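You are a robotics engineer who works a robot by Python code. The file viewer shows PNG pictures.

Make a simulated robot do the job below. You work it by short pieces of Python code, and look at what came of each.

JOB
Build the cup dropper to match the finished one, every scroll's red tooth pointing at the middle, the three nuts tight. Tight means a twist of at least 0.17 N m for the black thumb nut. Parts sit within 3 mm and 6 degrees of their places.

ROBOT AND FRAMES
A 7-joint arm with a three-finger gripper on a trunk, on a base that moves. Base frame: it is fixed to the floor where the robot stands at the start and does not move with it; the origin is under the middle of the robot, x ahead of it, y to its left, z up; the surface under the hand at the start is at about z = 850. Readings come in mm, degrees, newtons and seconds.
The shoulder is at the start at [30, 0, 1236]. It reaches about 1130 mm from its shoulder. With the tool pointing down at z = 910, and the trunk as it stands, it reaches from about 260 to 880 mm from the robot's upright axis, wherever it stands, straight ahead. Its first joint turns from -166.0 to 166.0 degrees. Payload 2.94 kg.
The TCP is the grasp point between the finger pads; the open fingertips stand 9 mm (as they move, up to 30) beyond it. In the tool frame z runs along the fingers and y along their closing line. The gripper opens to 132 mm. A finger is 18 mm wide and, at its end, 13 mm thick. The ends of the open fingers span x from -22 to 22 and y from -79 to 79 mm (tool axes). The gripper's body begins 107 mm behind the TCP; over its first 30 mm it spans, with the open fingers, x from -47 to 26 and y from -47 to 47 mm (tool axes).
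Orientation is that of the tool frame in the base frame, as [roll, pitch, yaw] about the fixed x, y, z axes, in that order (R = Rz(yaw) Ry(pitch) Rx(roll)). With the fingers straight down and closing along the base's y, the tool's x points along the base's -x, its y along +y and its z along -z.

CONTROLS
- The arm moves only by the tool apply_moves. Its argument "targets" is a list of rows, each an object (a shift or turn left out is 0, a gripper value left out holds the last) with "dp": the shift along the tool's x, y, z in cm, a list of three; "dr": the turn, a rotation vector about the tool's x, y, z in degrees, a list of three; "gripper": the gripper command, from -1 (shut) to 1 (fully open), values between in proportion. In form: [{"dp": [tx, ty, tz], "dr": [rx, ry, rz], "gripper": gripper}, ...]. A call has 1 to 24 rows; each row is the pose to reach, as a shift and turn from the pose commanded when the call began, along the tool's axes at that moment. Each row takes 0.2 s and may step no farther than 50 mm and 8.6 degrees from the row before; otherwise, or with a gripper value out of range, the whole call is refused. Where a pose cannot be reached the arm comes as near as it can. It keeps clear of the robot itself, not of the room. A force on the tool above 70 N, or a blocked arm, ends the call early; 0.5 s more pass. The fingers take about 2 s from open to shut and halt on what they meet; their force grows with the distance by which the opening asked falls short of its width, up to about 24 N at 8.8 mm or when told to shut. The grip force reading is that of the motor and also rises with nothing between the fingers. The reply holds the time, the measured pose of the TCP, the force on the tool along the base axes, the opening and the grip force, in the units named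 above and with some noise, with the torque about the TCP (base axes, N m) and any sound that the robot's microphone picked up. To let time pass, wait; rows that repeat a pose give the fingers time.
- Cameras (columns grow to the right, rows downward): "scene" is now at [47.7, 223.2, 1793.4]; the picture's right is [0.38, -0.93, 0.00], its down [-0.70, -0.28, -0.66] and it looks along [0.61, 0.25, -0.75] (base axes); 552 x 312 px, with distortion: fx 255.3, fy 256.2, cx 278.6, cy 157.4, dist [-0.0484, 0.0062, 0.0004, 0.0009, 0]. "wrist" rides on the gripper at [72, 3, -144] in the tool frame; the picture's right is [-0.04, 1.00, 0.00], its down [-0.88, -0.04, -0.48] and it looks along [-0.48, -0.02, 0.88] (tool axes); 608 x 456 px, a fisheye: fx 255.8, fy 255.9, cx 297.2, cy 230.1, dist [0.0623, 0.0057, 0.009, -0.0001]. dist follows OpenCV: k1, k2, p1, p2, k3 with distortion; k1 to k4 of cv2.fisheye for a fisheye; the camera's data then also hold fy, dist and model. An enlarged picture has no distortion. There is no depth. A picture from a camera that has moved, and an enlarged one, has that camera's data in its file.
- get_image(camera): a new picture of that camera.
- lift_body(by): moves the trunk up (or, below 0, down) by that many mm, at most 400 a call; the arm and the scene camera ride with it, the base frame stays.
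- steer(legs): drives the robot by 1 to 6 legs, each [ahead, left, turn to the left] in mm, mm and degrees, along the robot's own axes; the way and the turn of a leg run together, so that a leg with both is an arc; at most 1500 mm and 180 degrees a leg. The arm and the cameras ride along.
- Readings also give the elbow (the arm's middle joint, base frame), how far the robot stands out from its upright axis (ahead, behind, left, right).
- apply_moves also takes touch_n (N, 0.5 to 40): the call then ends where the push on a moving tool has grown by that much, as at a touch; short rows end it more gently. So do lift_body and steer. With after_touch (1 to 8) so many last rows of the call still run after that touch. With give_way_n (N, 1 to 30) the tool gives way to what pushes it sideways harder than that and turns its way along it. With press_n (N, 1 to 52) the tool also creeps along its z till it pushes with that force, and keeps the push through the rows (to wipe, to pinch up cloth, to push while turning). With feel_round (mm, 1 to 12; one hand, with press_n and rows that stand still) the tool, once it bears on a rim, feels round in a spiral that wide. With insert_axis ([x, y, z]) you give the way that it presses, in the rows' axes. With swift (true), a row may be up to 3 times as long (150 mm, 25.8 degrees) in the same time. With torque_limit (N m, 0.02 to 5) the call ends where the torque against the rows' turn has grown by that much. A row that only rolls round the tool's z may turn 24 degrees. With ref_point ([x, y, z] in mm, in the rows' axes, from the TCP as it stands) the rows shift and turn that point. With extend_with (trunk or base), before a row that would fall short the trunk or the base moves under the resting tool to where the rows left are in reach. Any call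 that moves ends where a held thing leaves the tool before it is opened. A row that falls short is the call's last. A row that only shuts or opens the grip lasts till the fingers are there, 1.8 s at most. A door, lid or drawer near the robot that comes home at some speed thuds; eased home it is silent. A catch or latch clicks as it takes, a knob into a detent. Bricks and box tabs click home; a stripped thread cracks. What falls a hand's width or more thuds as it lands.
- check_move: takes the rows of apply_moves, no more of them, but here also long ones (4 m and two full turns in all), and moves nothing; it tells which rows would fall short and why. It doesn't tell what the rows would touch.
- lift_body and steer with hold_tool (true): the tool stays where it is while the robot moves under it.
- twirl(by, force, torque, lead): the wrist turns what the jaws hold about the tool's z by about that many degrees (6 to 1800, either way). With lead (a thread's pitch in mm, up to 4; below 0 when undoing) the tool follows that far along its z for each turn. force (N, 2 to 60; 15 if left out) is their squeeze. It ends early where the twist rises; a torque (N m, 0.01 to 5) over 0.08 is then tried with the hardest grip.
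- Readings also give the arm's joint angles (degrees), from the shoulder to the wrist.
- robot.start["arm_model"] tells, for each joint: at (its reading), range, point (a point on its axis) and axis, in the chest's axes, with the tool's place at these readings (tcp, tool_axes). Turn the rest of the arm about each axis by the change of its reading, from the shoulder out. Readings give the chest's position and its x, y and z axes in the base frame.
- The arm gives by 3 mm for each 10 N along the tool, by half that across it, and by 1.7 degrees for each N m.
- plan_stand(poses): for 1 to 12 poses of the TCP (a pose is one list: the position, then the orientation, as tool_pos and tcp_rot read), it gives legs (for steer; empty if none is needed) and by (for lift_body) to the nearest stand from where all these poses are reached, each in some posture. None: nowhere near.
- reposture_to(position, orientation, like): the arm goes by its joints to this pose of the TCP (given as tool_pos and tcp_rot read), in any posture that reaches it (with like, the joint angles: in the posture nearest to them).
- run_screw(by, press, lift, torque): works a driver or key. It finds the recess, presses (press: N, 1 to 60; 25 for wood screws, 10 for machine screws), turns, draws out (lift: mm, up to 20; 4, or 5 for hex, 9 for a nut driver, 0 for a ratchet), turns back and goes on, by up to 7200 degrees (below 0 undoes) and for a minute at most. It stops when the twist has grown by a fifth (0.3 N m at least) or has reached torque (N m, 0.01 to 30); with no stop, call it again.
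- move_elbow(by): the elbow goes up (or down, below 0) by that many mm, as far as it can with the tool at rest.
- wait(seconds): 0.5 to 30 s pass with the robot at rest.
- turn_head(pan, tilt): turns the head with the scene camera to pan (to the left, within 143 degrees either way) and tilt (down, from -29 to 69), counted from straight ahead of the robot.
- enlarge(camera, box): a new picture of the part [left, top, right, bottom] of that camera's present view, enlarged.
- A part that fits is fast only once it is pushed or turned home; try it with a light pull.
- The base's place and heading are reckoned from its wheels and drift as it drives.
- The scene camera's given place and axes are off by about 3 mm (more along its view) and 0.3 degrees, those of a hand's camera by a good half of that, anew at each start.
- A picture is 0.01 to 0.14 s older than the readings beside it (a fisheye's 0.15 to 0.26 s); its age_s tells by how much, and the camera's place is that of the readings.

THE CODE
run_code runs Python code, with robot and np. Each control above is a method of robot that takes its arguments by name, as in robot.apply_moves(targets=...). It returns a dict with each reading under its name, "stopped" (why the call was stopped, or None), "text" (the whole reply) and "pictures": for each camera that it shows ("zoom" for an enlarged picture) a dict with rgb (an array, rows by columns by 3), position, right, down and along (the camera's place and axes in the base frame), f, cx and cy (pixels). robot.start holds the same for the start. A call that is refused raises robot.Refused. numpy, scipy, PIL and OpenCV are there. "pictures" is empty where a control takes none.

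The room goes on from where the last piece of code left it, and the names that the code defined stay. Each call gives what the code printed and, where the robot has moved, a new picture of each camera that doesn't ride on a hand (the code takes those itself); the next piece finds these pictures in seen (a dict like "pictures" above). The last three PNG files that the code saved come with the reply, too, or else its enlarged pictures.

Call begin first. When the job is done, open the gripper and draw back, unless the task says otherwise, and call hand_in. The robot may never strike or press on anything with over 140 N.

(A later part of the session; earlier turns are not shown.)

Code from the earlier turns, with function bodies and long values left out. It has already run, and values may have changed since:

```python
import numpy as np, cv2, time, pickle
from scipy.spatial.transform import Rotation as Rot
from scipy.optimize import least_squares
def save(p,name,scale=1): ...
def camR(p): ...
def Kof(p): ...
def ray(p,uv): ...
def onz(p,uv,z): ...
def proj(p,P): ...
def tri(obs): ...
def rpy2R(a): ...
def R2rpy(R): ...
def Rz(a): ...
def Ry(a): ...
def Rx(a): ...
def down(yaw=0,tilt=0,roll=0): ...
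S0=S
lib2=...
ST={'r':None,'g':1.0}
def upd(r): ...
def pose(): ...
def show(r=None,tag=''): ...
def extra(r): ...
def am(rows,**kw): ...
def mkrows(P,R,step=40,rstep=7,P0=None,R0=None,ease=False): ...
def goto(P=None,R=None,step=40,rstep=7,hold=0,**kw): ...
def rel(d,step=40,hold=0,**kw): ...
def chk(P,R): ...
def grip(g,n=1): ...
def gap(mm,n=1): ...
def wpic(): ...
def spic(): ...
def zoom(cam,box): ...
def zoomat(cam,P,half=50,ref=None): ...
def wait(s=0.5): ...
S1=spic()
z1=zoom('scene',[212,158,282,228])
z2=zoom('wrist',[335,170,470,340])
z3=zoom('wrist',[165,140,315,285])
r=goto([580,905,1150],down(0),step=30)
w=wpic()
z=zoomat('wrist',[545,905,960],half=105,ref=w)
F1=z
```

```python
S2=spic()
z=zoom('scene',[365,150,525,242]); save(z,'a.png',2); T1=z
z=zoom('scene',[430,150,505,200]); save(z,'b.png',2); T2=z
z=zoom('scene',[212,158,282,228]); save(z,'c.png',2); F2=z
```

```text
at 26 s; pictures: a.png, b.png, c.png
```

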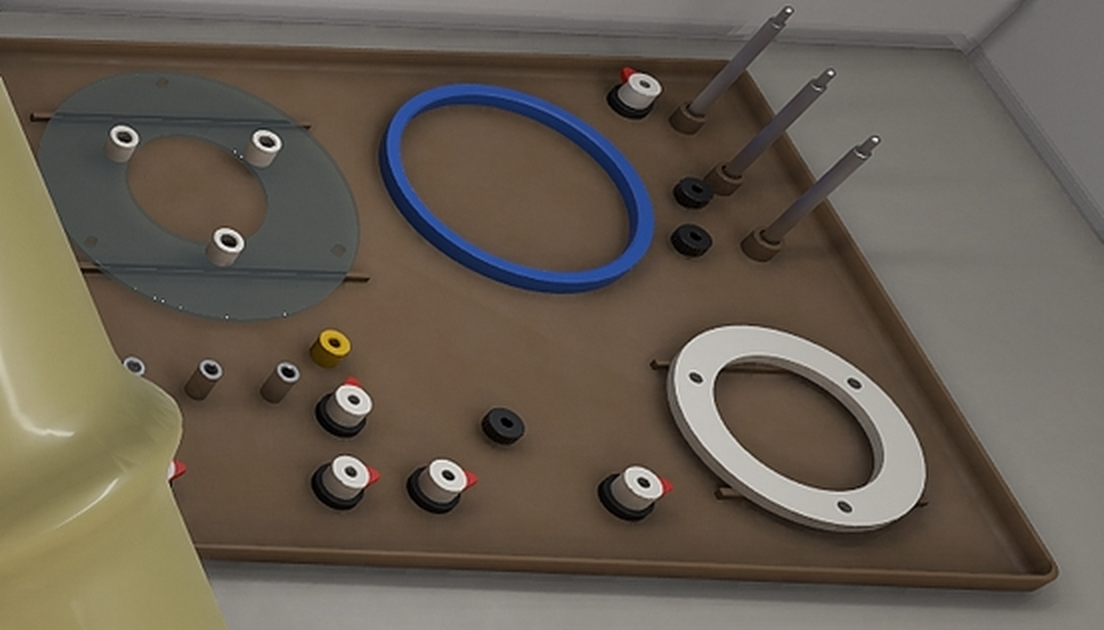

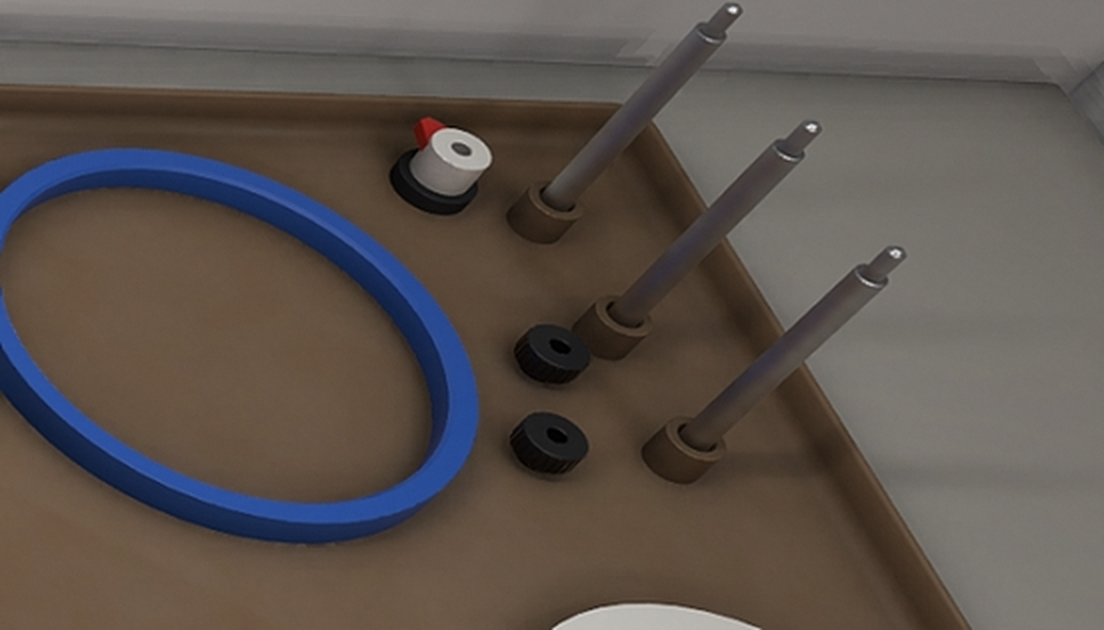

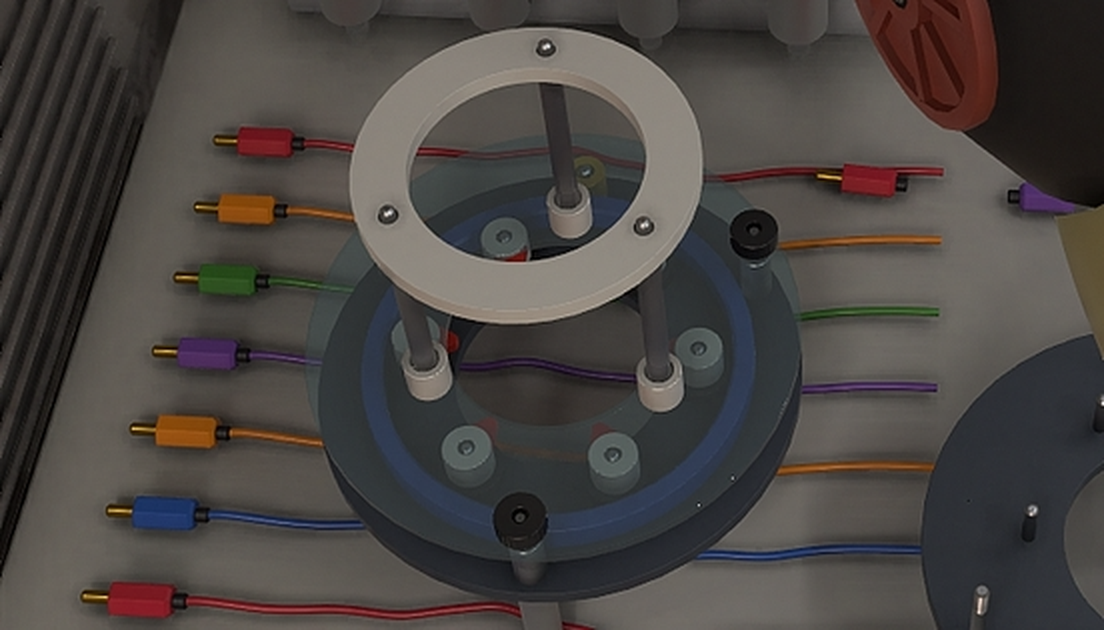

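```python
print(ST['r']['joint angles'])
R=down(20,0)
for t in (-45,45):
    print(t, down(20,t)[:,2])
chk([370,850,1150],down(20))
chk([370,850,1000],down(20,-40))
```

```text
[-32.0, 31.6, 12.5, 70.6, 0.1, 65.0, 32.5]
-45 [ 0.66  0.24 -0.71]
45 [-0.66 -0.24 -0.71]
every row is in reach
every row is in reach
at 26 s; pictures: scene
```

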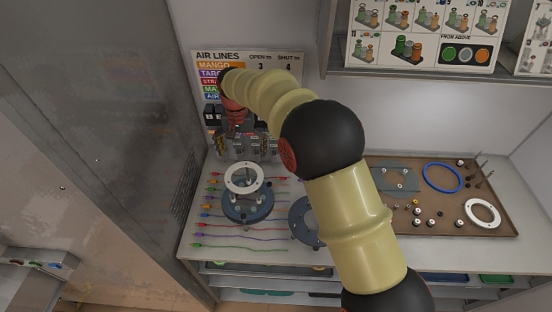

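```python
goto([370,850,1150],down(20),step=30)
goto([370,840,1000],down(20,-40),step=20); show(); print(ST['r']['joint angles'])
w=wpic(); save(w,'w.png',1)
z=zoomat('wrist',[545,905,940],half=90,ref=w); save(z,'a.png',2); F3=z
```

```text
>> joints allow a turn about the tool's z of: [150.0, -190.0]
   >> joints allow a turn about the tool's z of: [60.0, -340.0]
 pos [370.6, 839.8, 998.4] rot [-179.7, 39.8, -159.9] F [0.0, -0.1, -0.6] T [0.0, -0.01, -0.03] gap 132.0 gf 0.1 stop None
[-48.6, -37.3, 85.0, 96.2, -90.1, 18.4, 113.2]
at 30 s; pictures: scene, w.png, a.png
```

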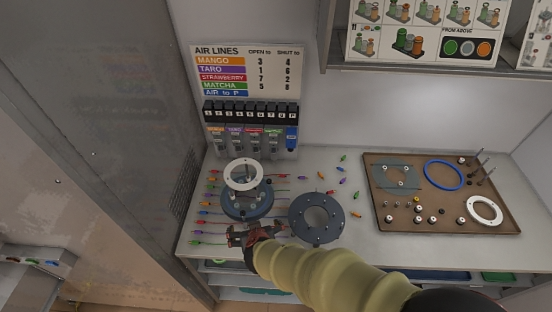

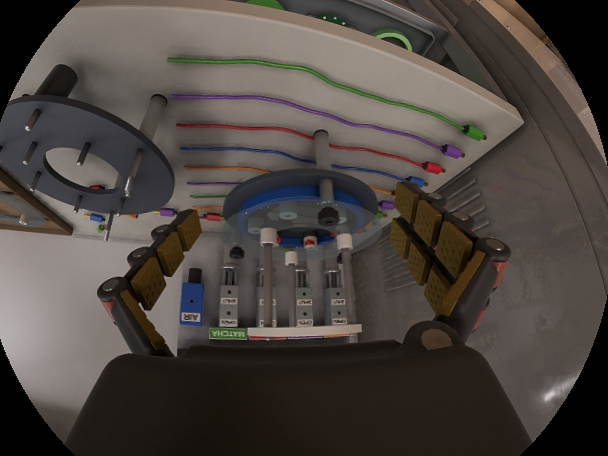

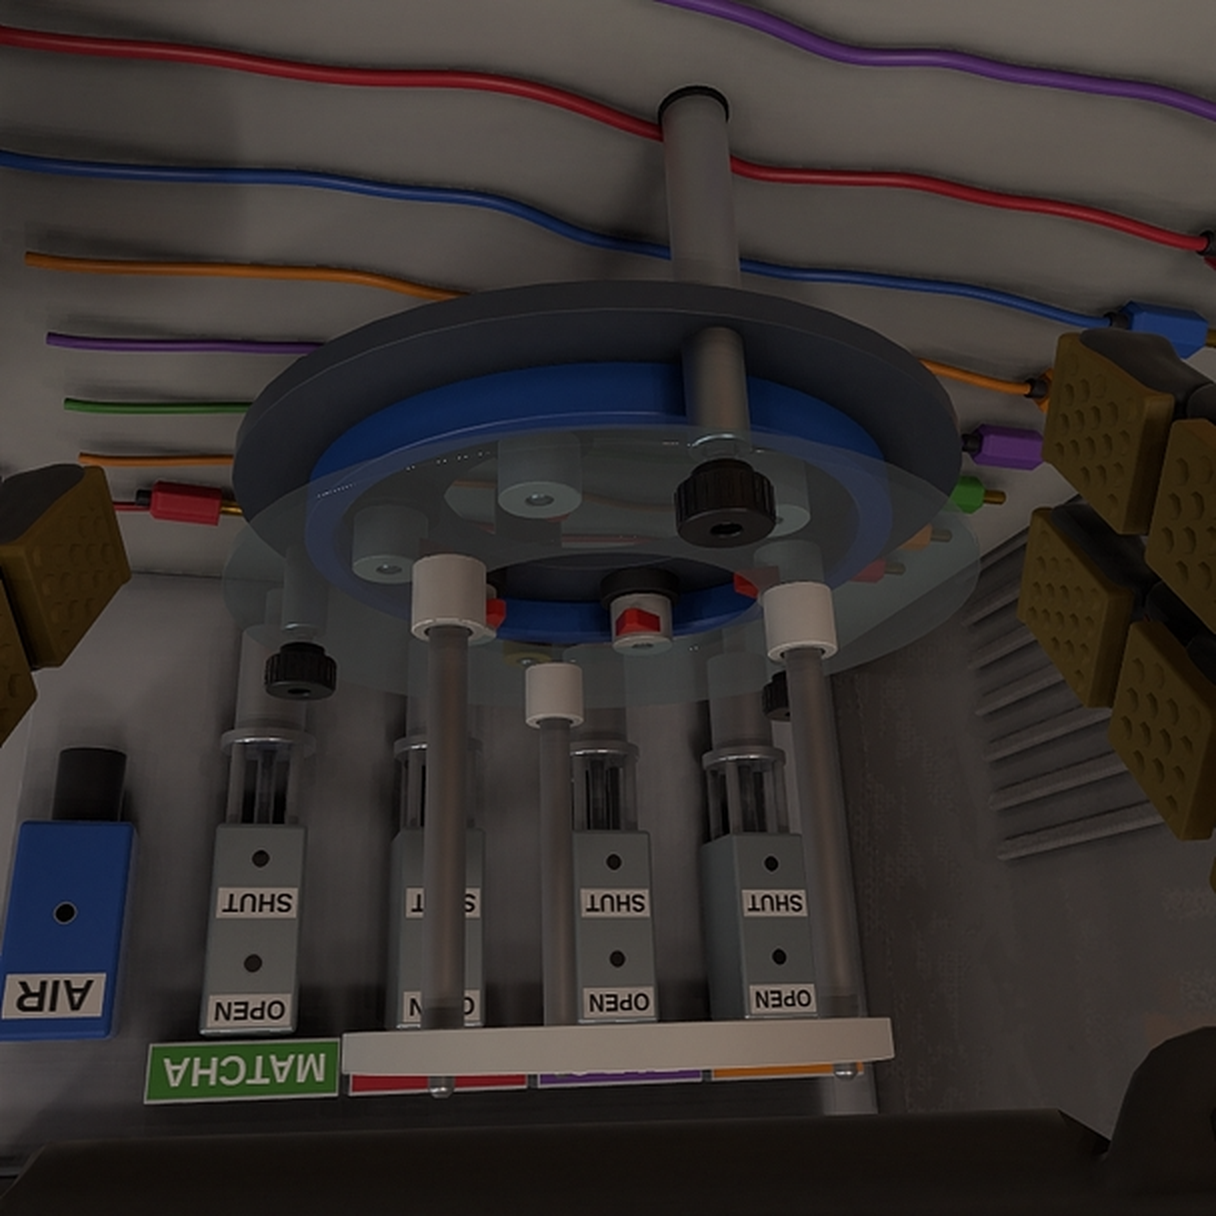

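```python
z=zoom('wrist',[270,165,370,265]); save(np.clip(z['rgb'][::-1,::-1]*1.6,0,255),'a.png',2); F4=z
z=zoom('wrist',[10,60,190,240]); save(np.clip(z['rgb'][::-1,::-1]*1.4,0,255),'b.png',2); B4=z
z=zoom('scene',[280,185,360,255]); save(z,'c.png',2)
```

```text
at 30 s; pictures: a.png, b.png, c.png
```

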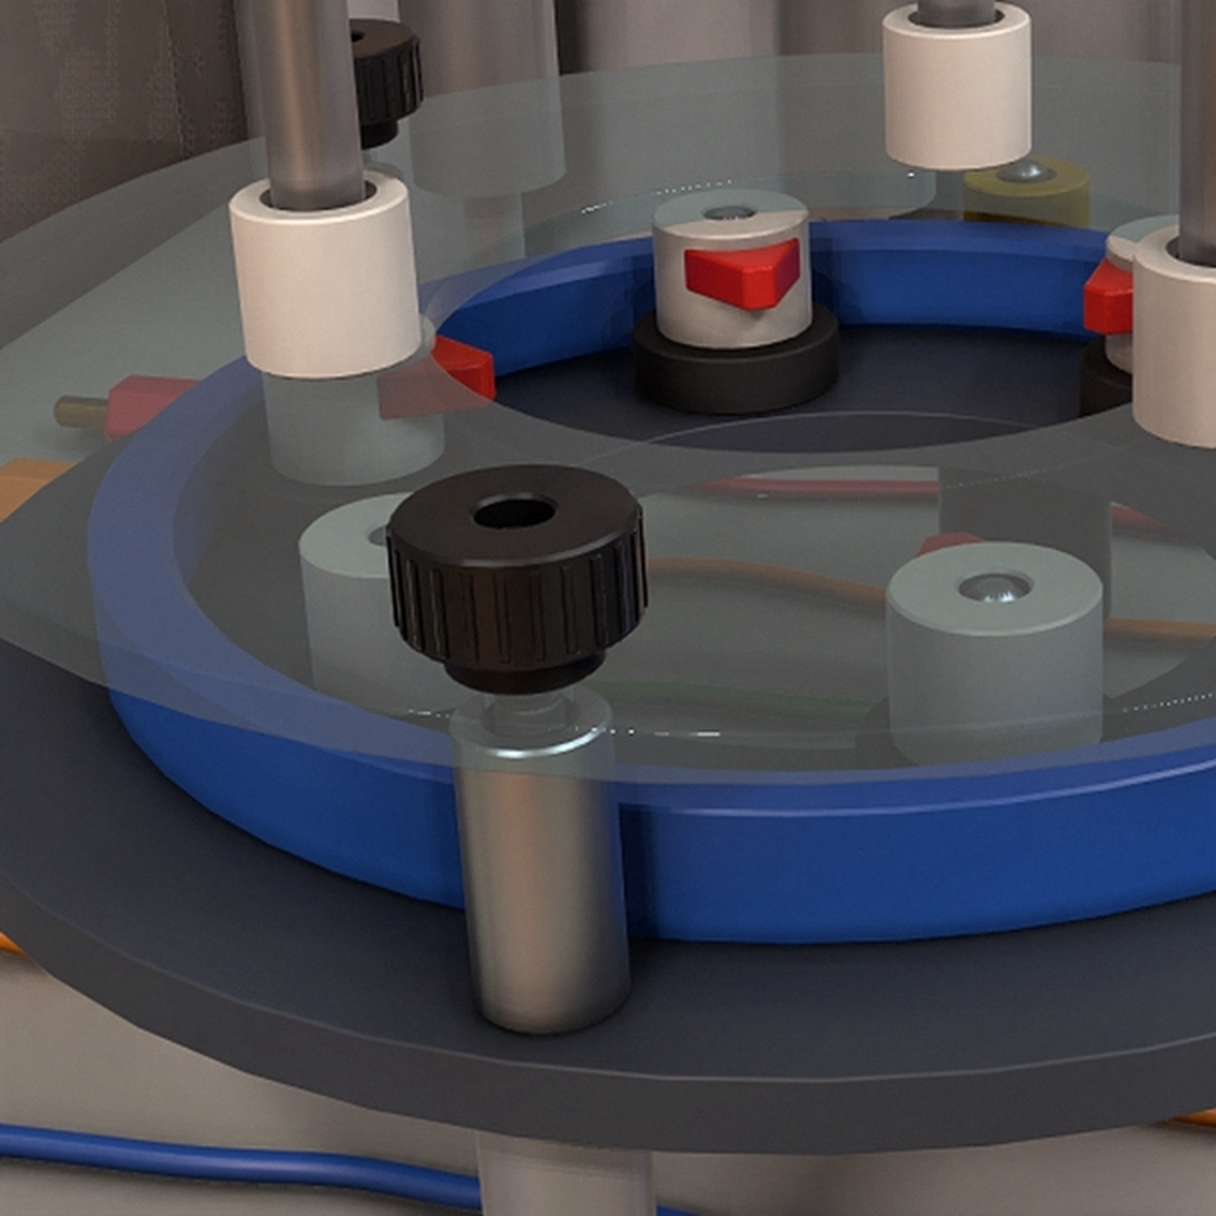

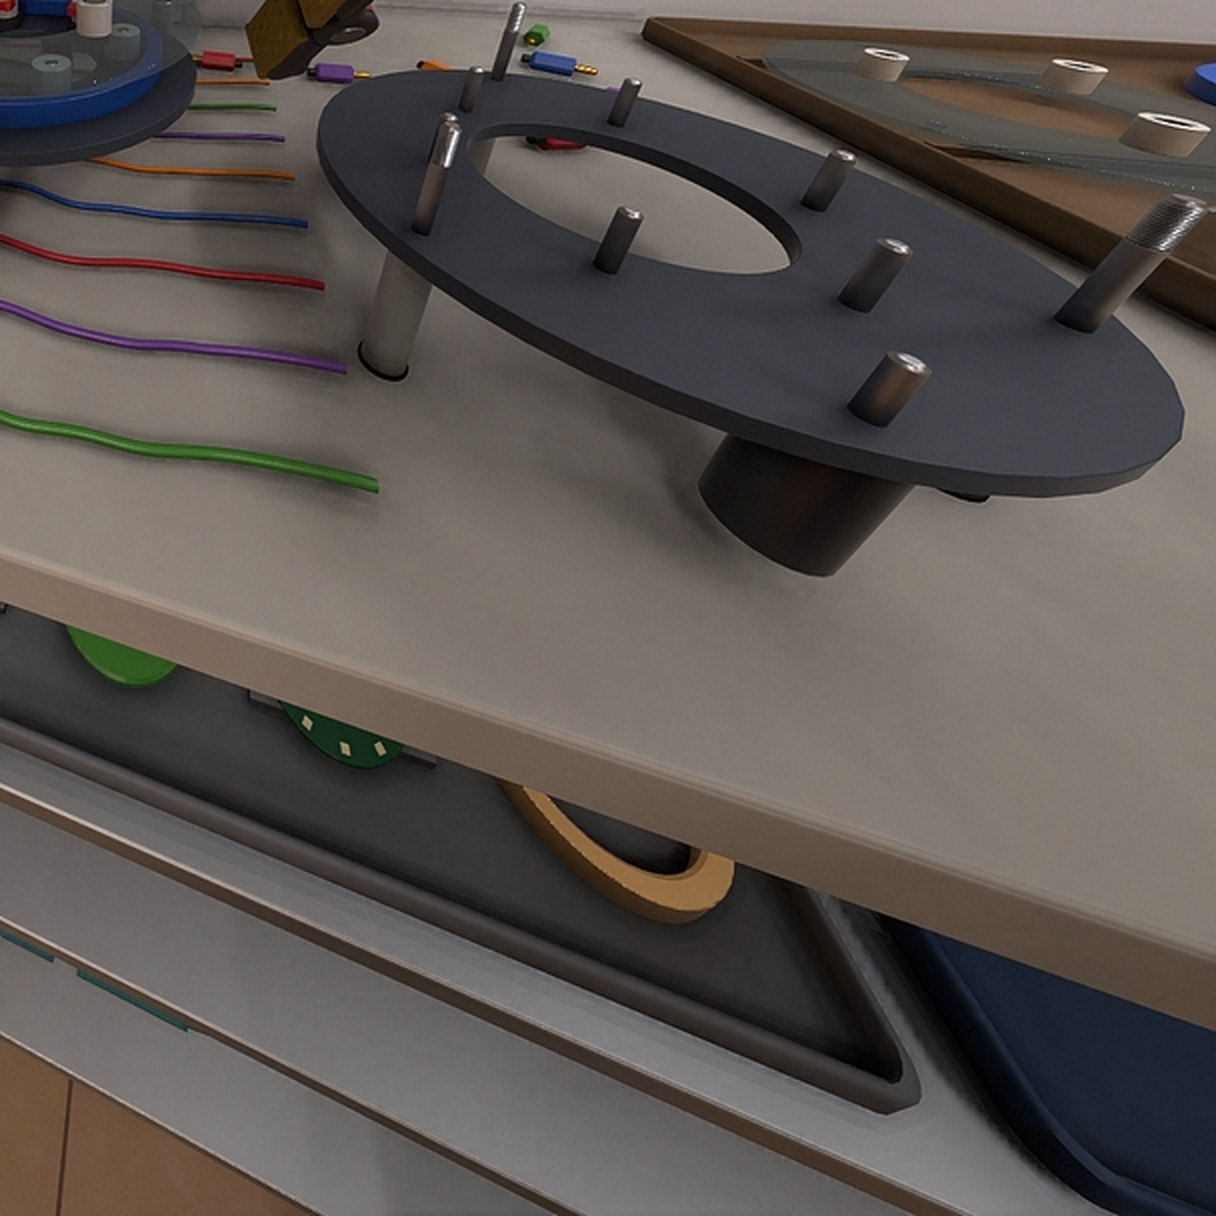

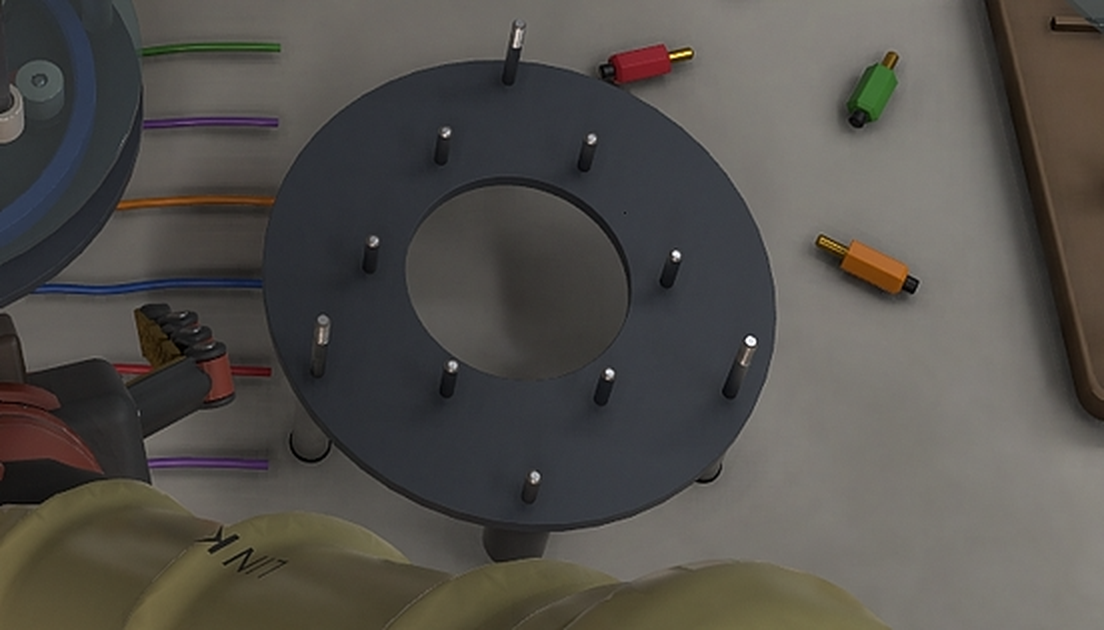

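```python
goto([360,820,1150],down(10),step=20); show(); print(ST['r']['joint angles'])
r=goto([400,650,1150],down(0),step=30); show(); print(ST['r']['joint angles'], r['elbow'], r['trunk travel left (down, up)'])
```

```text
>> joints allow a turn about the tool's z of: [140.0, -200.0]
 pos [358.4, 817.7, 1151.6] rot [180.0, 0.2, -169.7] F [0.8, 0.3, -0.1] T [0.02, 0.01, 0.02] gap 132.0 gf 0.1 stop None
[-37.7, -4.5, 30.4, 102.6, -0.1, 51.1, 28.0]
   >> joints allow a turn about the tool's z of: [150.0, -190.0]
 pos [400.0, 649.9, 1150.2] rot [-180.0, -0.3, 179.9] F [0.6, -0.4, 0.1] T [-0.02, -0.01, -0.01] gap 132.0 gf 0.0 stop None
[-16.2, -9.6, 31.1, 108.4, 0.1, 50.2, 16.7] [68.3, 550.6, 1654.4] [-305.0, 235.0]
at 35 s; pictures: scene
```

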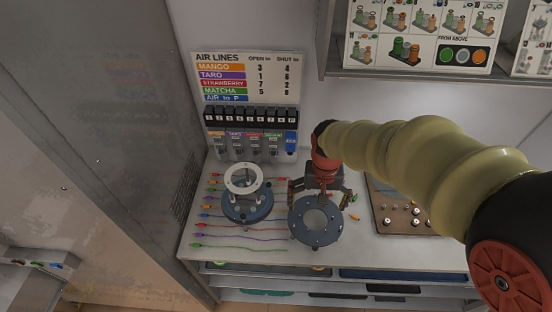

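```python
X,res=tri([(F1,np.array((123,206))/2),(z3,np.array((1090,67))/2),(B4,(1216-np.array((377,485)))/2)]); print(X,res)
S3=spic()
zt=X[2]-2
for uv in [(176,256),(300,264),(440,270)]: print(onz(S3,uv,zt))
for uv in [(110,197),(285,265),(400,308)]: print(onz(S0,uv,zt))
print('rods',onz(T1,np.array([(688,118),(727,180),(763,245)])/2,zt+15))
print('white',onz(T1,np.array([(797,425)])/2,zt+20),'blue',onz(T1,np.array([(518,185)])/2,zt+15),'cover',onz(T1,np.array([(198,195)])/2,zt+15))
```

```text
[368.62 724.12 857.61] [1.24 0.61 0.67]
[ 302.09 1134.62  855.61]
[321.59 677.45 855.61]
[344.19 172.87 855.61]
[ 309.06 1122.07  855.61]
[335.1  314.05 855.61]
[344.45 -85.91 855.61]
rods [[831.92 -91.12 870.61]
 [777.28 -96.53 870.61]
 [723.11 -98.57 870.61]]
white [[581.93 -58.69 875.61]] blue [[758.12  49.59 870.61]] cover [[726.97 272.03 870.61]]
at 35 s; pictures: none, as the robot has not moved
```

```python
r=upd(robot.steer(legs=[[30,-360,0],[32,0,0]])); print(r['text'])
S4=spic()
for P in ([832,-91,960],[832,-91,1010],[477,627,920],[380,627,920],[830,-20,870]):
    print(P); chk(P,down(0))
```

```text
t: 38.4
tool_pos: [467.2, 291.9, 1149.7]
tcp_rot: [-179.8, -0.5, -179.7]
wrist_force: [-0.1, 0.8, 0.3]
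ft_torque: [-0.02, 0.03, 0.0]
finger_gap: 132.0
grasp_force: 0.1
joint angles: [-16.2, -9.5, 31.1, 108.3, 0.0, 50.3, 16.8]
elbow: [134.9, 187.2, 1656.0]
trunk travel left (down, up): [-304.0, 236.0]
robot x, y, heading: [25.6, 162.2, 0.8]
stands out: [507.0, 293.0, 282.0, 270.0]
chest position: [30.3, 165.3, 1239.7]
chest axes: [[0.9998, 0.0174, -0.0043], [-0.0174, 0.9998, -0.0018], [0.0043, 0.0019, 1.0]]
head pan, tilt: [5.1, 49.0]
[832, -91, 960]
every row is in reach
[832, -91, 1010]
every row is in reach
[477, 627, 920]
every row is in reach
[380, 627, 920]
every row is in reach
[830, -20, 870]
every row is in reach
at 38 s; pictures: scene
```

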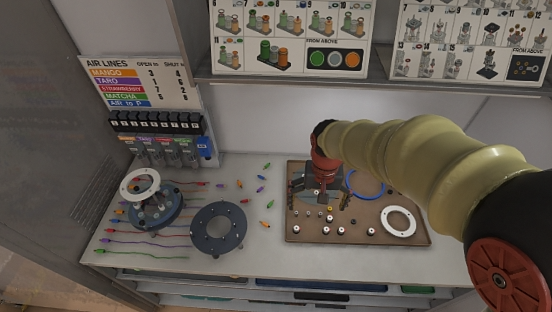

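```python
upd(robot.turn_head(pan=25,tilt=52))
C0=np.array([477,627,915.])
VB=[]
def view(P,R,target,half=85,step=35):
    goto(P,R,step=step,hold=1)
    r=wait(0.5)
    w=wpic(); z=zoomat('wrist',target,half=half,ref=w)
    z['tool']=(np.array(r['tool_pos']),np.array(r['tcp_rot'])); z['joints']=r['joint angles']; z['wide']=w
    return z
goto([480,560,1100],down(0))
for yaw,off,h in [(0,40,1040),(45,40,1040),(90,40,1040),(135,40,1040),(90,-10,1010),(0,-10,1010),(-45,40,1040),(-90,40,1040),(-60,70,1080),(0,80,1030)]:
    P=np.r_[C0[:2]+Rz(yaw)[:2,0]*off,h]
    z=view(P,down(yaw),C0,half=95); VB.append(z); print(yaw,z['tool'],z['joints'],z['f'],z['rgb'].shape)
def sheet(L,n=3,s=1):
    ims=[np.asarray(x['rgb'] if isinstance(x,dict) else x) for x in L]
    H=max(i.shape[0] for i in ims);W=max(i.shape[1] for i in ims)
    M=np.zeros((H*((len(ims)+n-1)//n),W*n,3),np.uint8)
    for k,i in enumerate(ims): M[k//n*H:k//n*H+i.shape[0],k%n*W:k%n*W+i.shape[1]]=i
    return cv2.resize(M,None,fx=s,fy=s,interpolation=cv2.INTER_AREA if s<1 else cv2.INTER_CUBIC)
save(sheet(VB,4,0.6),'a.png')
```

```text
>> joints allow a turn about the tool's z of: [130.0, -210.0]
   >> joints allow a turn about the tool's z of: [120.0, -210.0]
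0 (array([ 516.2,  625.1, 1040.6]), array([-179.9,    0.1, -179.6])) [-44.0, 25.3, 28.0, 76.1, -0.1, 50.3, 44.8] 480.6 (608, 608, 3)
   >> joints allow a turn about the tool's z of: [170.0, -170.0]
45 (array([ 506.4,  655. , 1042.1]), array([ 179.9,   -0.2, -135.1])) [-46.3, 27.5, 26.9, 73.5, 0.2, 51.9, 2.3] 481.0 (608, 608, 3)
   >> joints allow a turn about the tool's z of: [210.0, -130.0]
90 (array([ 477.5,  667.6, 1040. ]), array([179.9,   0. , -90. ])) [-49.0, 26.0, 27.7, 75.3, 0.1, 50.6, -40.1] 478.7 (608, 608, 3)
   >> joints allow a turn about the tool's z of: [250.0, -80.0]
135 (array([ 447.3,  654.5, 1039.7]), array([-179.9,   -0.1,  -45.2])) [-50.3, 22.0, 29.6, 79.9, -0.1, 48.1, -83.4] 480.8 (608, 608, 3)
   >> joints allow a turn about the tool's z of: [210.0, -130.0]
90 (array([ 478. ,  618.6, 1010.3]), array([179.8,  -0.1, -89.8])) [-45.9, 22.9, 31.2, 80.7, 0.1, 45.0, -43.4] 525.4 (608, 608, 3)
   >> joints allow a turn about the tool's z of: [120.0, -220.0]
0 (array([ 467. ,  625.9, 1009.5]), array([ 179.8,    0. , -179.8])) [-47.2, 22.5, 31.4, 81.2, 0.1, 44.3, 48.1] 526.8 (608, 608, 3)
   >> joints allow a turn about the tool's z of: [80.0, -260.0]
-45 (array([ 504.9,  597.9, 1040.3]), array([179.9,  -0.2, 134.7])) [-42.9, 21.5, 29.7, 80.5, 0.2, 47.9, 89.1] 481.0 (608, 608, 3)
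   >> joints allow a turn about the tool's z of: [30.0, -300.0]
-90 (array([ 475.9,  588. , 1040.5]), array([179.8,   0.1,  90.1])) [-44.2, 17.9, 31.3, 84.8, -0.4, 45.8, 135.3] 481.0 (608, 608, 3)
   >> joints allow a turn about the tool's z of: [70.0, -270.0]
-60 (array([ 511.9,  566.2, 1079.7]), array([180. ,   0.1, 120. ])) [-40.3, 17.3, 28.8, 83.0, -0.1, 50.6, 101.3] 449.3 (608, 608, 3)
   >> joints allow a turn about the tool's z of: [130.0, -210.0]
0 (array([ 557.9,  628. , 1030.1]), array([-179.9,   -0.1,  179.9])) [-41.6, 30.6, 26.1, 70.7, 0.0, 52.4, 42.7] 441.5 (608, 608, 3)
at 67 s; pictures: scene, a.png
```

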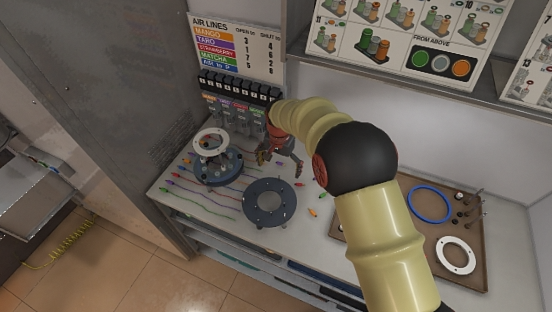

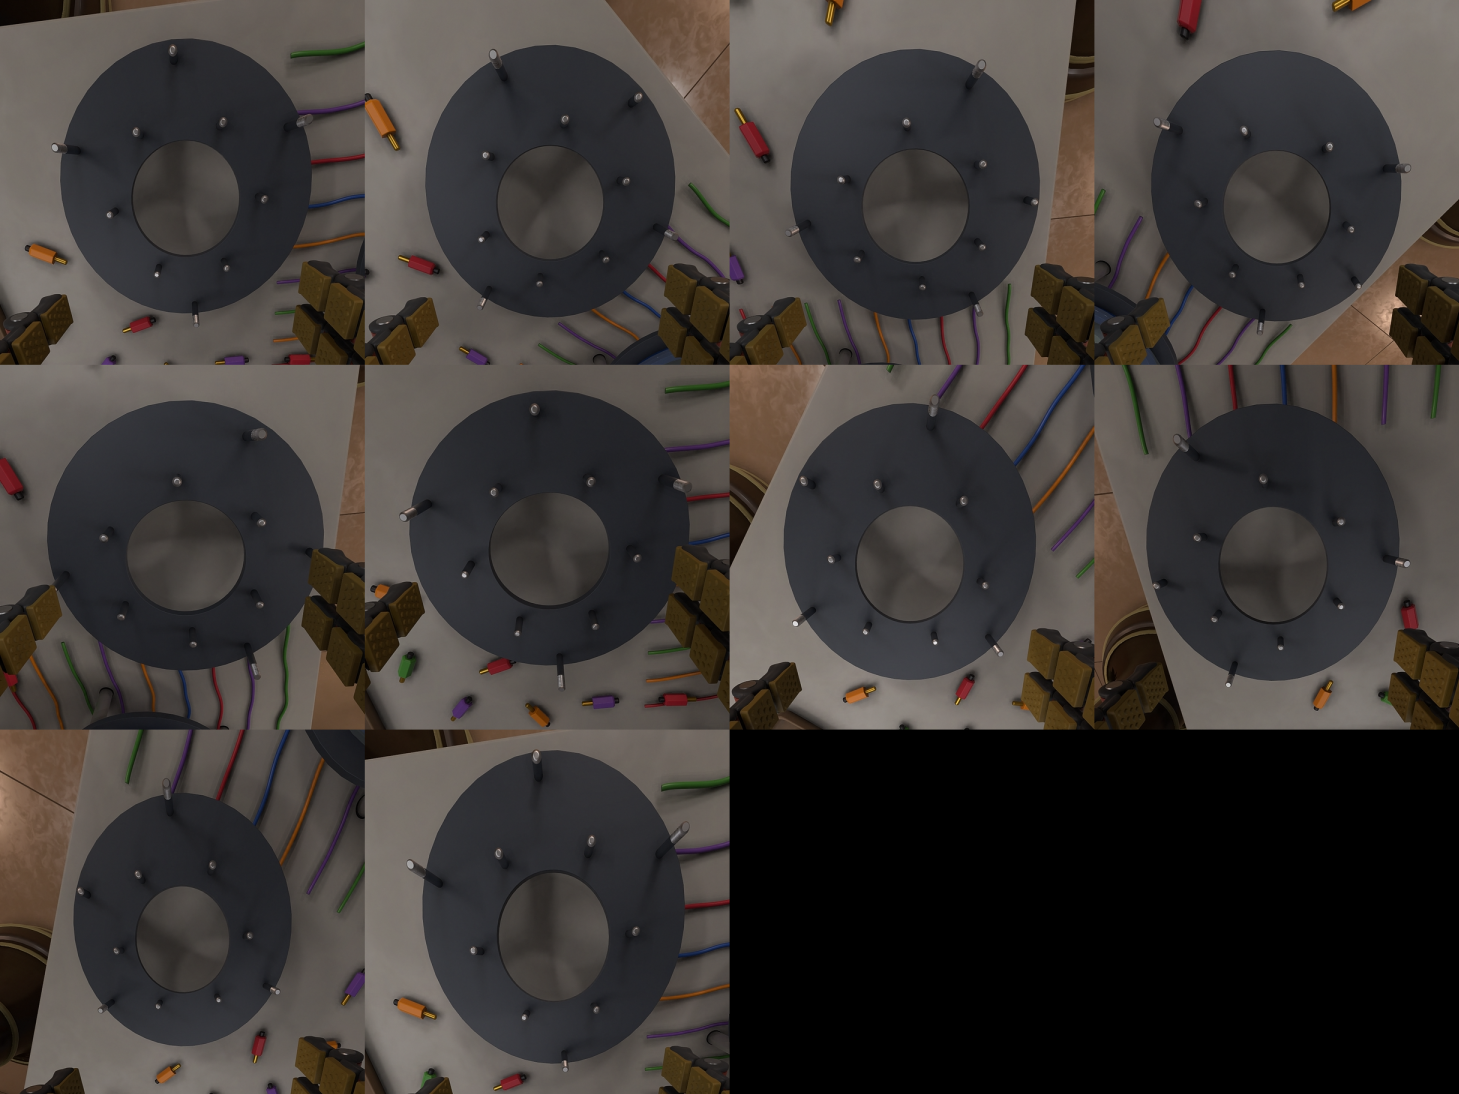

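```python
pickle.dump(VB,open('VB.pkl','wb'))
s=0.6;W=608*s
def sp(k,x,y,n=4): return (VB[k],np.array([(x-(k%n)*W)/s,(y-(k//n)*W)/s]))
names=['p0','p1','p2','p3','p4','p5','pin','s0','s1','s2']
v0=[(136,132),(223,122),(264,199),(227,268),(157,274),(110,215),(173,50),(55,147),(307,120),(196,322)]
v5=[(494,492),(591,481),(637,558),(595,627),(517,633),(464,574),(534,409),(404,517),(687,486),(561,685)]
v9=[(499,853),(591,841),(636,931),(597,1010),(524,1017),(473,950),(536,757),(410,864),(686,827),(565,1068)]
v2=[(906,123),(982,164),(982,247),(922,287),(857,259),(841,180),(1034,202),(982,65),(979,312),(791,232)]
v2=[v2[i] for i in (1,2,3,4,5,0,6,7,8,9)]
TP={}
for i,n in enumerate(names):
    X,res=tri([sp(0,*v0[i]),sp(5,*v5[i]),sp(9,*v9[i]),sp(2,*v2[i])]); TP[n]=X; print(n,X,res)
def crop(p,uv,h=14,k=5,gain=1.5):
    M=np.array([[k,0,h*k-uv[0]*k],[0,k,h*k-uv[1]*k]],float)
    return np.clip(cv2.warpAffine(p['rgb'],M,(2*h*k,2*h*k),flags=cv2.INTER_CUBIC)*gain,0,255).astype(np.uint8)
L=[]
for v in VB:
    for n in names:
        c=crop(v,proj(v,TP[n])); cv2.drawMarker(c,(70,70),(255,0,0),0,8); L.append(c)
save(sheet(L,10),'a.png')
```

```text
p0 [423.   595.79 939.  ] [1.22 0.51 0.62 1.5 ]
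p1 [419.21 657.64 937.85] [1.06 0.33 0.33 1.06]
p2 [471.18 691.27 939.27] [1.34 0.52 0.59 1.15]
p3 [526.15 663.32 940.63] [1.52 0.87 0.74 1.02]
p4 [529.08 601.76 941.13] [1.49 0.82 0.26 1.1 ]
p5 [477.97 568.   940.08] [1.16 0.92 0.23 1.32]
pin [378.74 624.22 933.89] [1.39 0.67 0.34 1.35]
s0 [431.34 544.6  962.37] [1.43 0.51 0.07 1.08]
s1 [421.91 710.47 957.51] [0.91 0.5  1.59 1.82]
s2 [569.82 634.97 957.51] [1.5  0.73 0.7  0.36]
at 67 s; pictures: a.png
```

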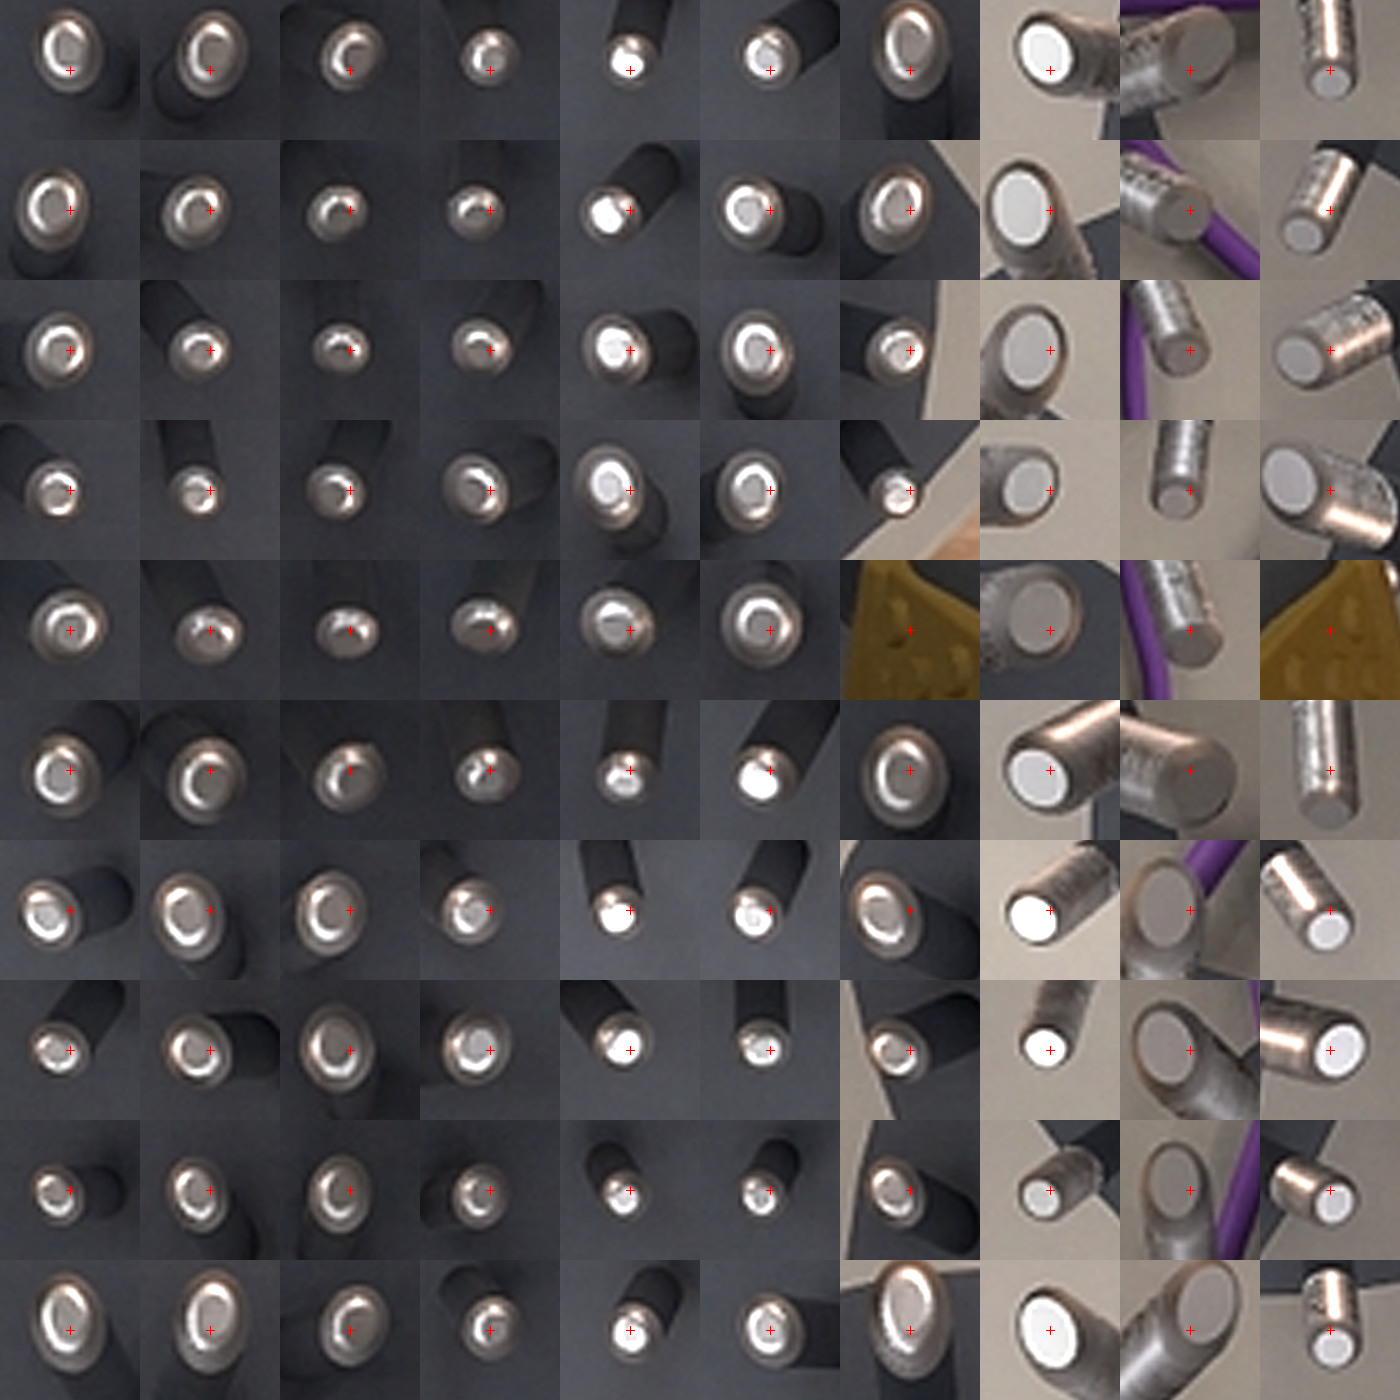

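```python
stud=[[(1045,50),(1203,38),(1331,82)],[(1020,206),(1187,211),(1301,237)],[(1031,347),(1181,355),(1299,361)],[(1029,487),(1173,499),(1291,479)],[(1040,614),(1196,645),None],[(1031,778),(1199,786),(1329,812)],[(1032,919),(1163,899),(1327,931)],[(1046,1047),(1166,1045),(1340,1049)],[(1039,1198),(1169,1180),(1333,1203)],[(1049,1330),(1208,1297),(1331,1349)]]
def pintip(v,uv,h=14):
    for it in range(2):
        c=crop(v,uv,h=h,k=5,gain=1).astype(float)
        g=c[...,0]; bg=np.median(g); 
        m=(g>bg+14).astype(np.uint8)
        m=cv2.morphologyEx(m,cv2.MORPH_OPEN,np.ones((5,5)))
        n,lab,st,cen=cv2.connectedComponentsWithStats(m)
        ok=[i for i in range(1,n) if st[i,4]>300]
        if not ok: return None
        i=min(ok,key=lambda i:np.hypot(*(cen[i]-h*5)))
        x,y,w_,h_,a=st[i]
        if x==0 or y==0 or x+w_>=h*10 or y+h_>=h*10: return None
        hull=cv2.convexHull(np.argwhere(lab==i)[:,::-1].astype(np.int32)); M=cv2.moments(hull)
        uv=uv+(np.array([M['m10'],M['m01']])/M['m00']-h*5)/5
    return uv
OBS=[]
for k,v in enumerate(VB):
    for i,n in enumerate(names):
        u0=proj(v,TP[n])
        if i<7: u=pintip(v,u0) if not (k==4 and i==6) else None
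        else:
            q=stud[k][i-7]; u=None if q is None else u0+(np.array(q)-[i*140+70,k*140+70])/5
        if u is not None: OBS.append((k,i,u))
print(len(OBS))
def corr(p,he,pv=None):
    q=dict(p); R=camR(p); pos=np.asarray(p['position'],float)+R@he[:3]; R=R@Rot.from_rotvec(he[3:6],degrees=True).as_matrix()
    if pv is not None: pos=pos+pv[:3]; R=Rot.from_rotvec(pv[3:],degrees=True).as_matrix()@R
    q['position']=pos; q['right'],q['down'],q['along']=R.T; return q
def ba(sp_=0.3,sr_=0.08,fitf=False):
    def f(x):
        he=x[:6]; X=x[6:36].reshape(10,3); pv=x[36:96].reshape(10,6)
        cams=[corr(v,he,pv[k]) for k,v in enumerate(VB)]
        if fitf:
            for c in cams: c['f']=c['f']*(1+x[96]/100)
        res=[(proj(cams[k],X[i])-u)/0.4 for k,i,u in OBS]
        return np.r_[np.ravel(res),he[:3]/2.5,he[3:]/0.25,pv[:,:3].ravel()/sp_,pv[:,3:].ravel()/sr_,x[96]/2]
    x0=np.r_[np.zeros(6),np.ravel([TP[n] for n in names]),np.zeros(61)]
    s=least_squares(f,x0,loss='soft_l1'); x=s.x
    print('he',x[:6],'f',x[96],'rms px',np.sqrt(np.mean(f(x)[:2*len(OBS)]**2))*0.4); print(x[6:36].reshape(10,3)); print(x[36:96].reshape(10,6)); return x
x=ba(); x2=ba(0.01,0.003)
```

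```text
94
he [0.59 0.27 0.06 0.04 0.03 0.18] f 0.0 rms px 0.28990440208284823
[[422.73 595.8  939.41]
 [419.51 657.41 940.25]
 [471.2  691.08 940.44]
 [526.21 663.09 940.53]
 [529.55 601.47 940.13]
 [477.84 567.83 940.02]
 [379.01 624.38 936.07]
 [431.29 544.41 962.31]
 [421.92 710.23 960.88]
 [570.03 634.83 962.4 ]]
[[ 0.88 -0.33  0.2  -0.15 -0.07  0.04]
 [-0.15  0.23 -0.5   0.04  0.09 -0.02]
 [-0.01 -0.08  0.74  0.02  0.02 -0.02]
 [-0.13 -0.18  0.71 -0.03  0.04  0.07]
 [ 0.12  0.21 -0.19  0.03 -0.03 -0.05]
 [-0.18 -0.2  -0.59 -0.03  0.04  0.01]
 [ 0.1   0.4   0.02  0.09 -0.04 -0.01]
 [-0.03 -0.03  0.75  0.   -0.01 -0.04]
 [-0.1   0.24 -0.28  0.06  0.02  0.04]
 [ 0.05 -0.16 -0.14 -0.23 -0.   -0.02]]
he [-1.89  1.61  0.3   0.33  0.58  0.32] f 0.0 rms px 1.3032007472157816
[[422.99 595.75 939.9 ]
 [419.74 657.13 941.32]
 [471.19 690.75 941.5 ]
 [526.24 663.18 940.64]
 [529.63 601.65 940.3 ]
 [478.13 567.91 940.03]
 [379.57 623.86 937.59]
 [431.62 544.24 962.08]
 [422.26 709.27 963.22]
 [569.54 635.04 963.73]]
[[ 0.01 -0.01  0.   -0.   -0.   -0.  ]
 [-0.    0.   -0.    0.    0.    0.  ]
 [-0.    0.    0.    0.    0.    0.  ]
 [-0.   -0.    0.   -0.    0.    0.  ]
 [ 0.    0.    0.    0.   -0.   -0.  ]
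 [-0.   -0.   -0.   -0.    0.    0.  ]
 [ 0.    0.01 -0.    0.   -0.    0.  ]
 [ 0.   -0.    0.   -0.   -0.    0.  ]
 [-0.    0.   -0.    0.    0.    0.  ]
 [ 0.   -0.01 -0.   -0.   -0.   -0.  ]]
at 67 s; pictures: none, as the robot has not moved
```

```python
for i in range(4):
    r=wait(0.5); z=zoom('wrist',[250,80,350,180]); 
    u=pintip(z,proj(z,TP['p2']),h=30) 
    print(r['tool_pos'],r['tcp_rot'],r['wrist_force'],r['ft_torque'],z['position'],np.round(z['along'],4).tolist(),u)
P0,R0=pose()
for d in ([0,0,0],[0,0,0],[0.1,0,0],[0.1,0,0],[-0.2,0,0],[0,0,0]):
    r=am([{'dp':d}]*2); z=zoom('wrist',[250,80,350,180]); 
    u=pintip(z,proj(z,TP['p5']),h=30) 
    print(d,r['tool_pos'],r['tcp_rot'],r['wrist_force'],z['position'],np.round(z['along'],4).tolist(),u, onz(z,u,940) if u is not None else None)
save(z,'a.png')
```

```text
[558.0, 628.0, 1030.0] [-179.9, -0.1, 179.8] [-0.7, 1.0, 0.2] [0.03, -0.03, 0.0] [ 485.5  632.1 1173.2] [0.4737, -0.0218, -0.8804] None
[557.9, 628.0, 1030.0] [-179.9, -0.1, 179.8] [0.0, 0.5, 0.6] [0.02, 0.02, 0.0] [ 485.4  632.  1173.2] [0.4737, -0.0217, -0.8804] None
[557.9, 628.0, 1030.0] [-179.9, -0.1, 179.8] [-0.4, 0.2, 0.6] [-0.01, -0.02, -0.02] [ 485.4  632.  1173.2] [0.4737, -0.0217, -0.8804] None
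[557.9, 628.0, 1030.0] [-179.9, -0.1, 179.8] [-0.6, -0.7, -0.1] [0.01, -0.03, 0.0] [ 485.4  632.  1173.2] [0.4737, -0.0217, -0.8804] None
   >> mean force: [-0.33, 0.11, 0.22] | joints allow a turn about the tool's z of: [130.0, -210.0]
[0, 0, 0] [557.9, 628.0, 1030.0] [-179.9, -0.1, 179.8] [-0.7, -0.4, -0.3] [ 485.5  632.  1173.2] [0.4737, -0.0217, -0.8804] None None
   >> mean force: [-0.12, 0.12, 0.16] | joints allow a turn about the tool's z of: [130.0, -210.0]
[0, 0, 0] [557.9, 628.0, 1030.0] [-179.9, -0.1, 179.8] [0.4, 0.1, 0.2] [ 485.5  632.  1173.2] [0.4737, -0.0217, -0.8804] None None
   >> joints allow a turn about the tool's z of: [130.0, -210.0]
[0.1, 0, 0] [556.7, 626.4, 1029.5] [-179.9, -0.1, 179.8] [0.3, 0.1, 0.4] [ 484.2  630.6 1173.2] [0.4731, -0.024, -0.8807] None None
   >> joints allow a turn about the tool's z of: [130.0, -210.0]
[0.1, 0, 0] [555.6, 626.9, 1029.0] [-179.9, -0.1, 179.8] [0.4, 0.0, -0.4] [ 483.8  630.6 1172.5] [0.4731, -0.0235, -0.8807] None None
   >> joints allow a turn about the tool's z of: [130.0, -210.0]
[-0.2, 0, 0] [558.6, 626.0, 1030.3] [-179.9, -0.2, 179.8] [-0.3, 1.4, -0.1] [ 485.6  631.2 1172.8] [0.4727, -0.0225, -0.881] None None
   >> mean force: [-0.2, 0.19, 0.07] | joints allow a turn about the tool's z of: [130.0, -210.0]
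[0, 0, 0] [558.2, 626.1, 1030.3] [-179.9, -0.1, 179.8] [-0.2, -0.5, 0.4] [ 485.2  631.3 1172.7] [0.4731, -0.0225, -0.8808] None None
at 73 s; pictures: scene, a.png
```

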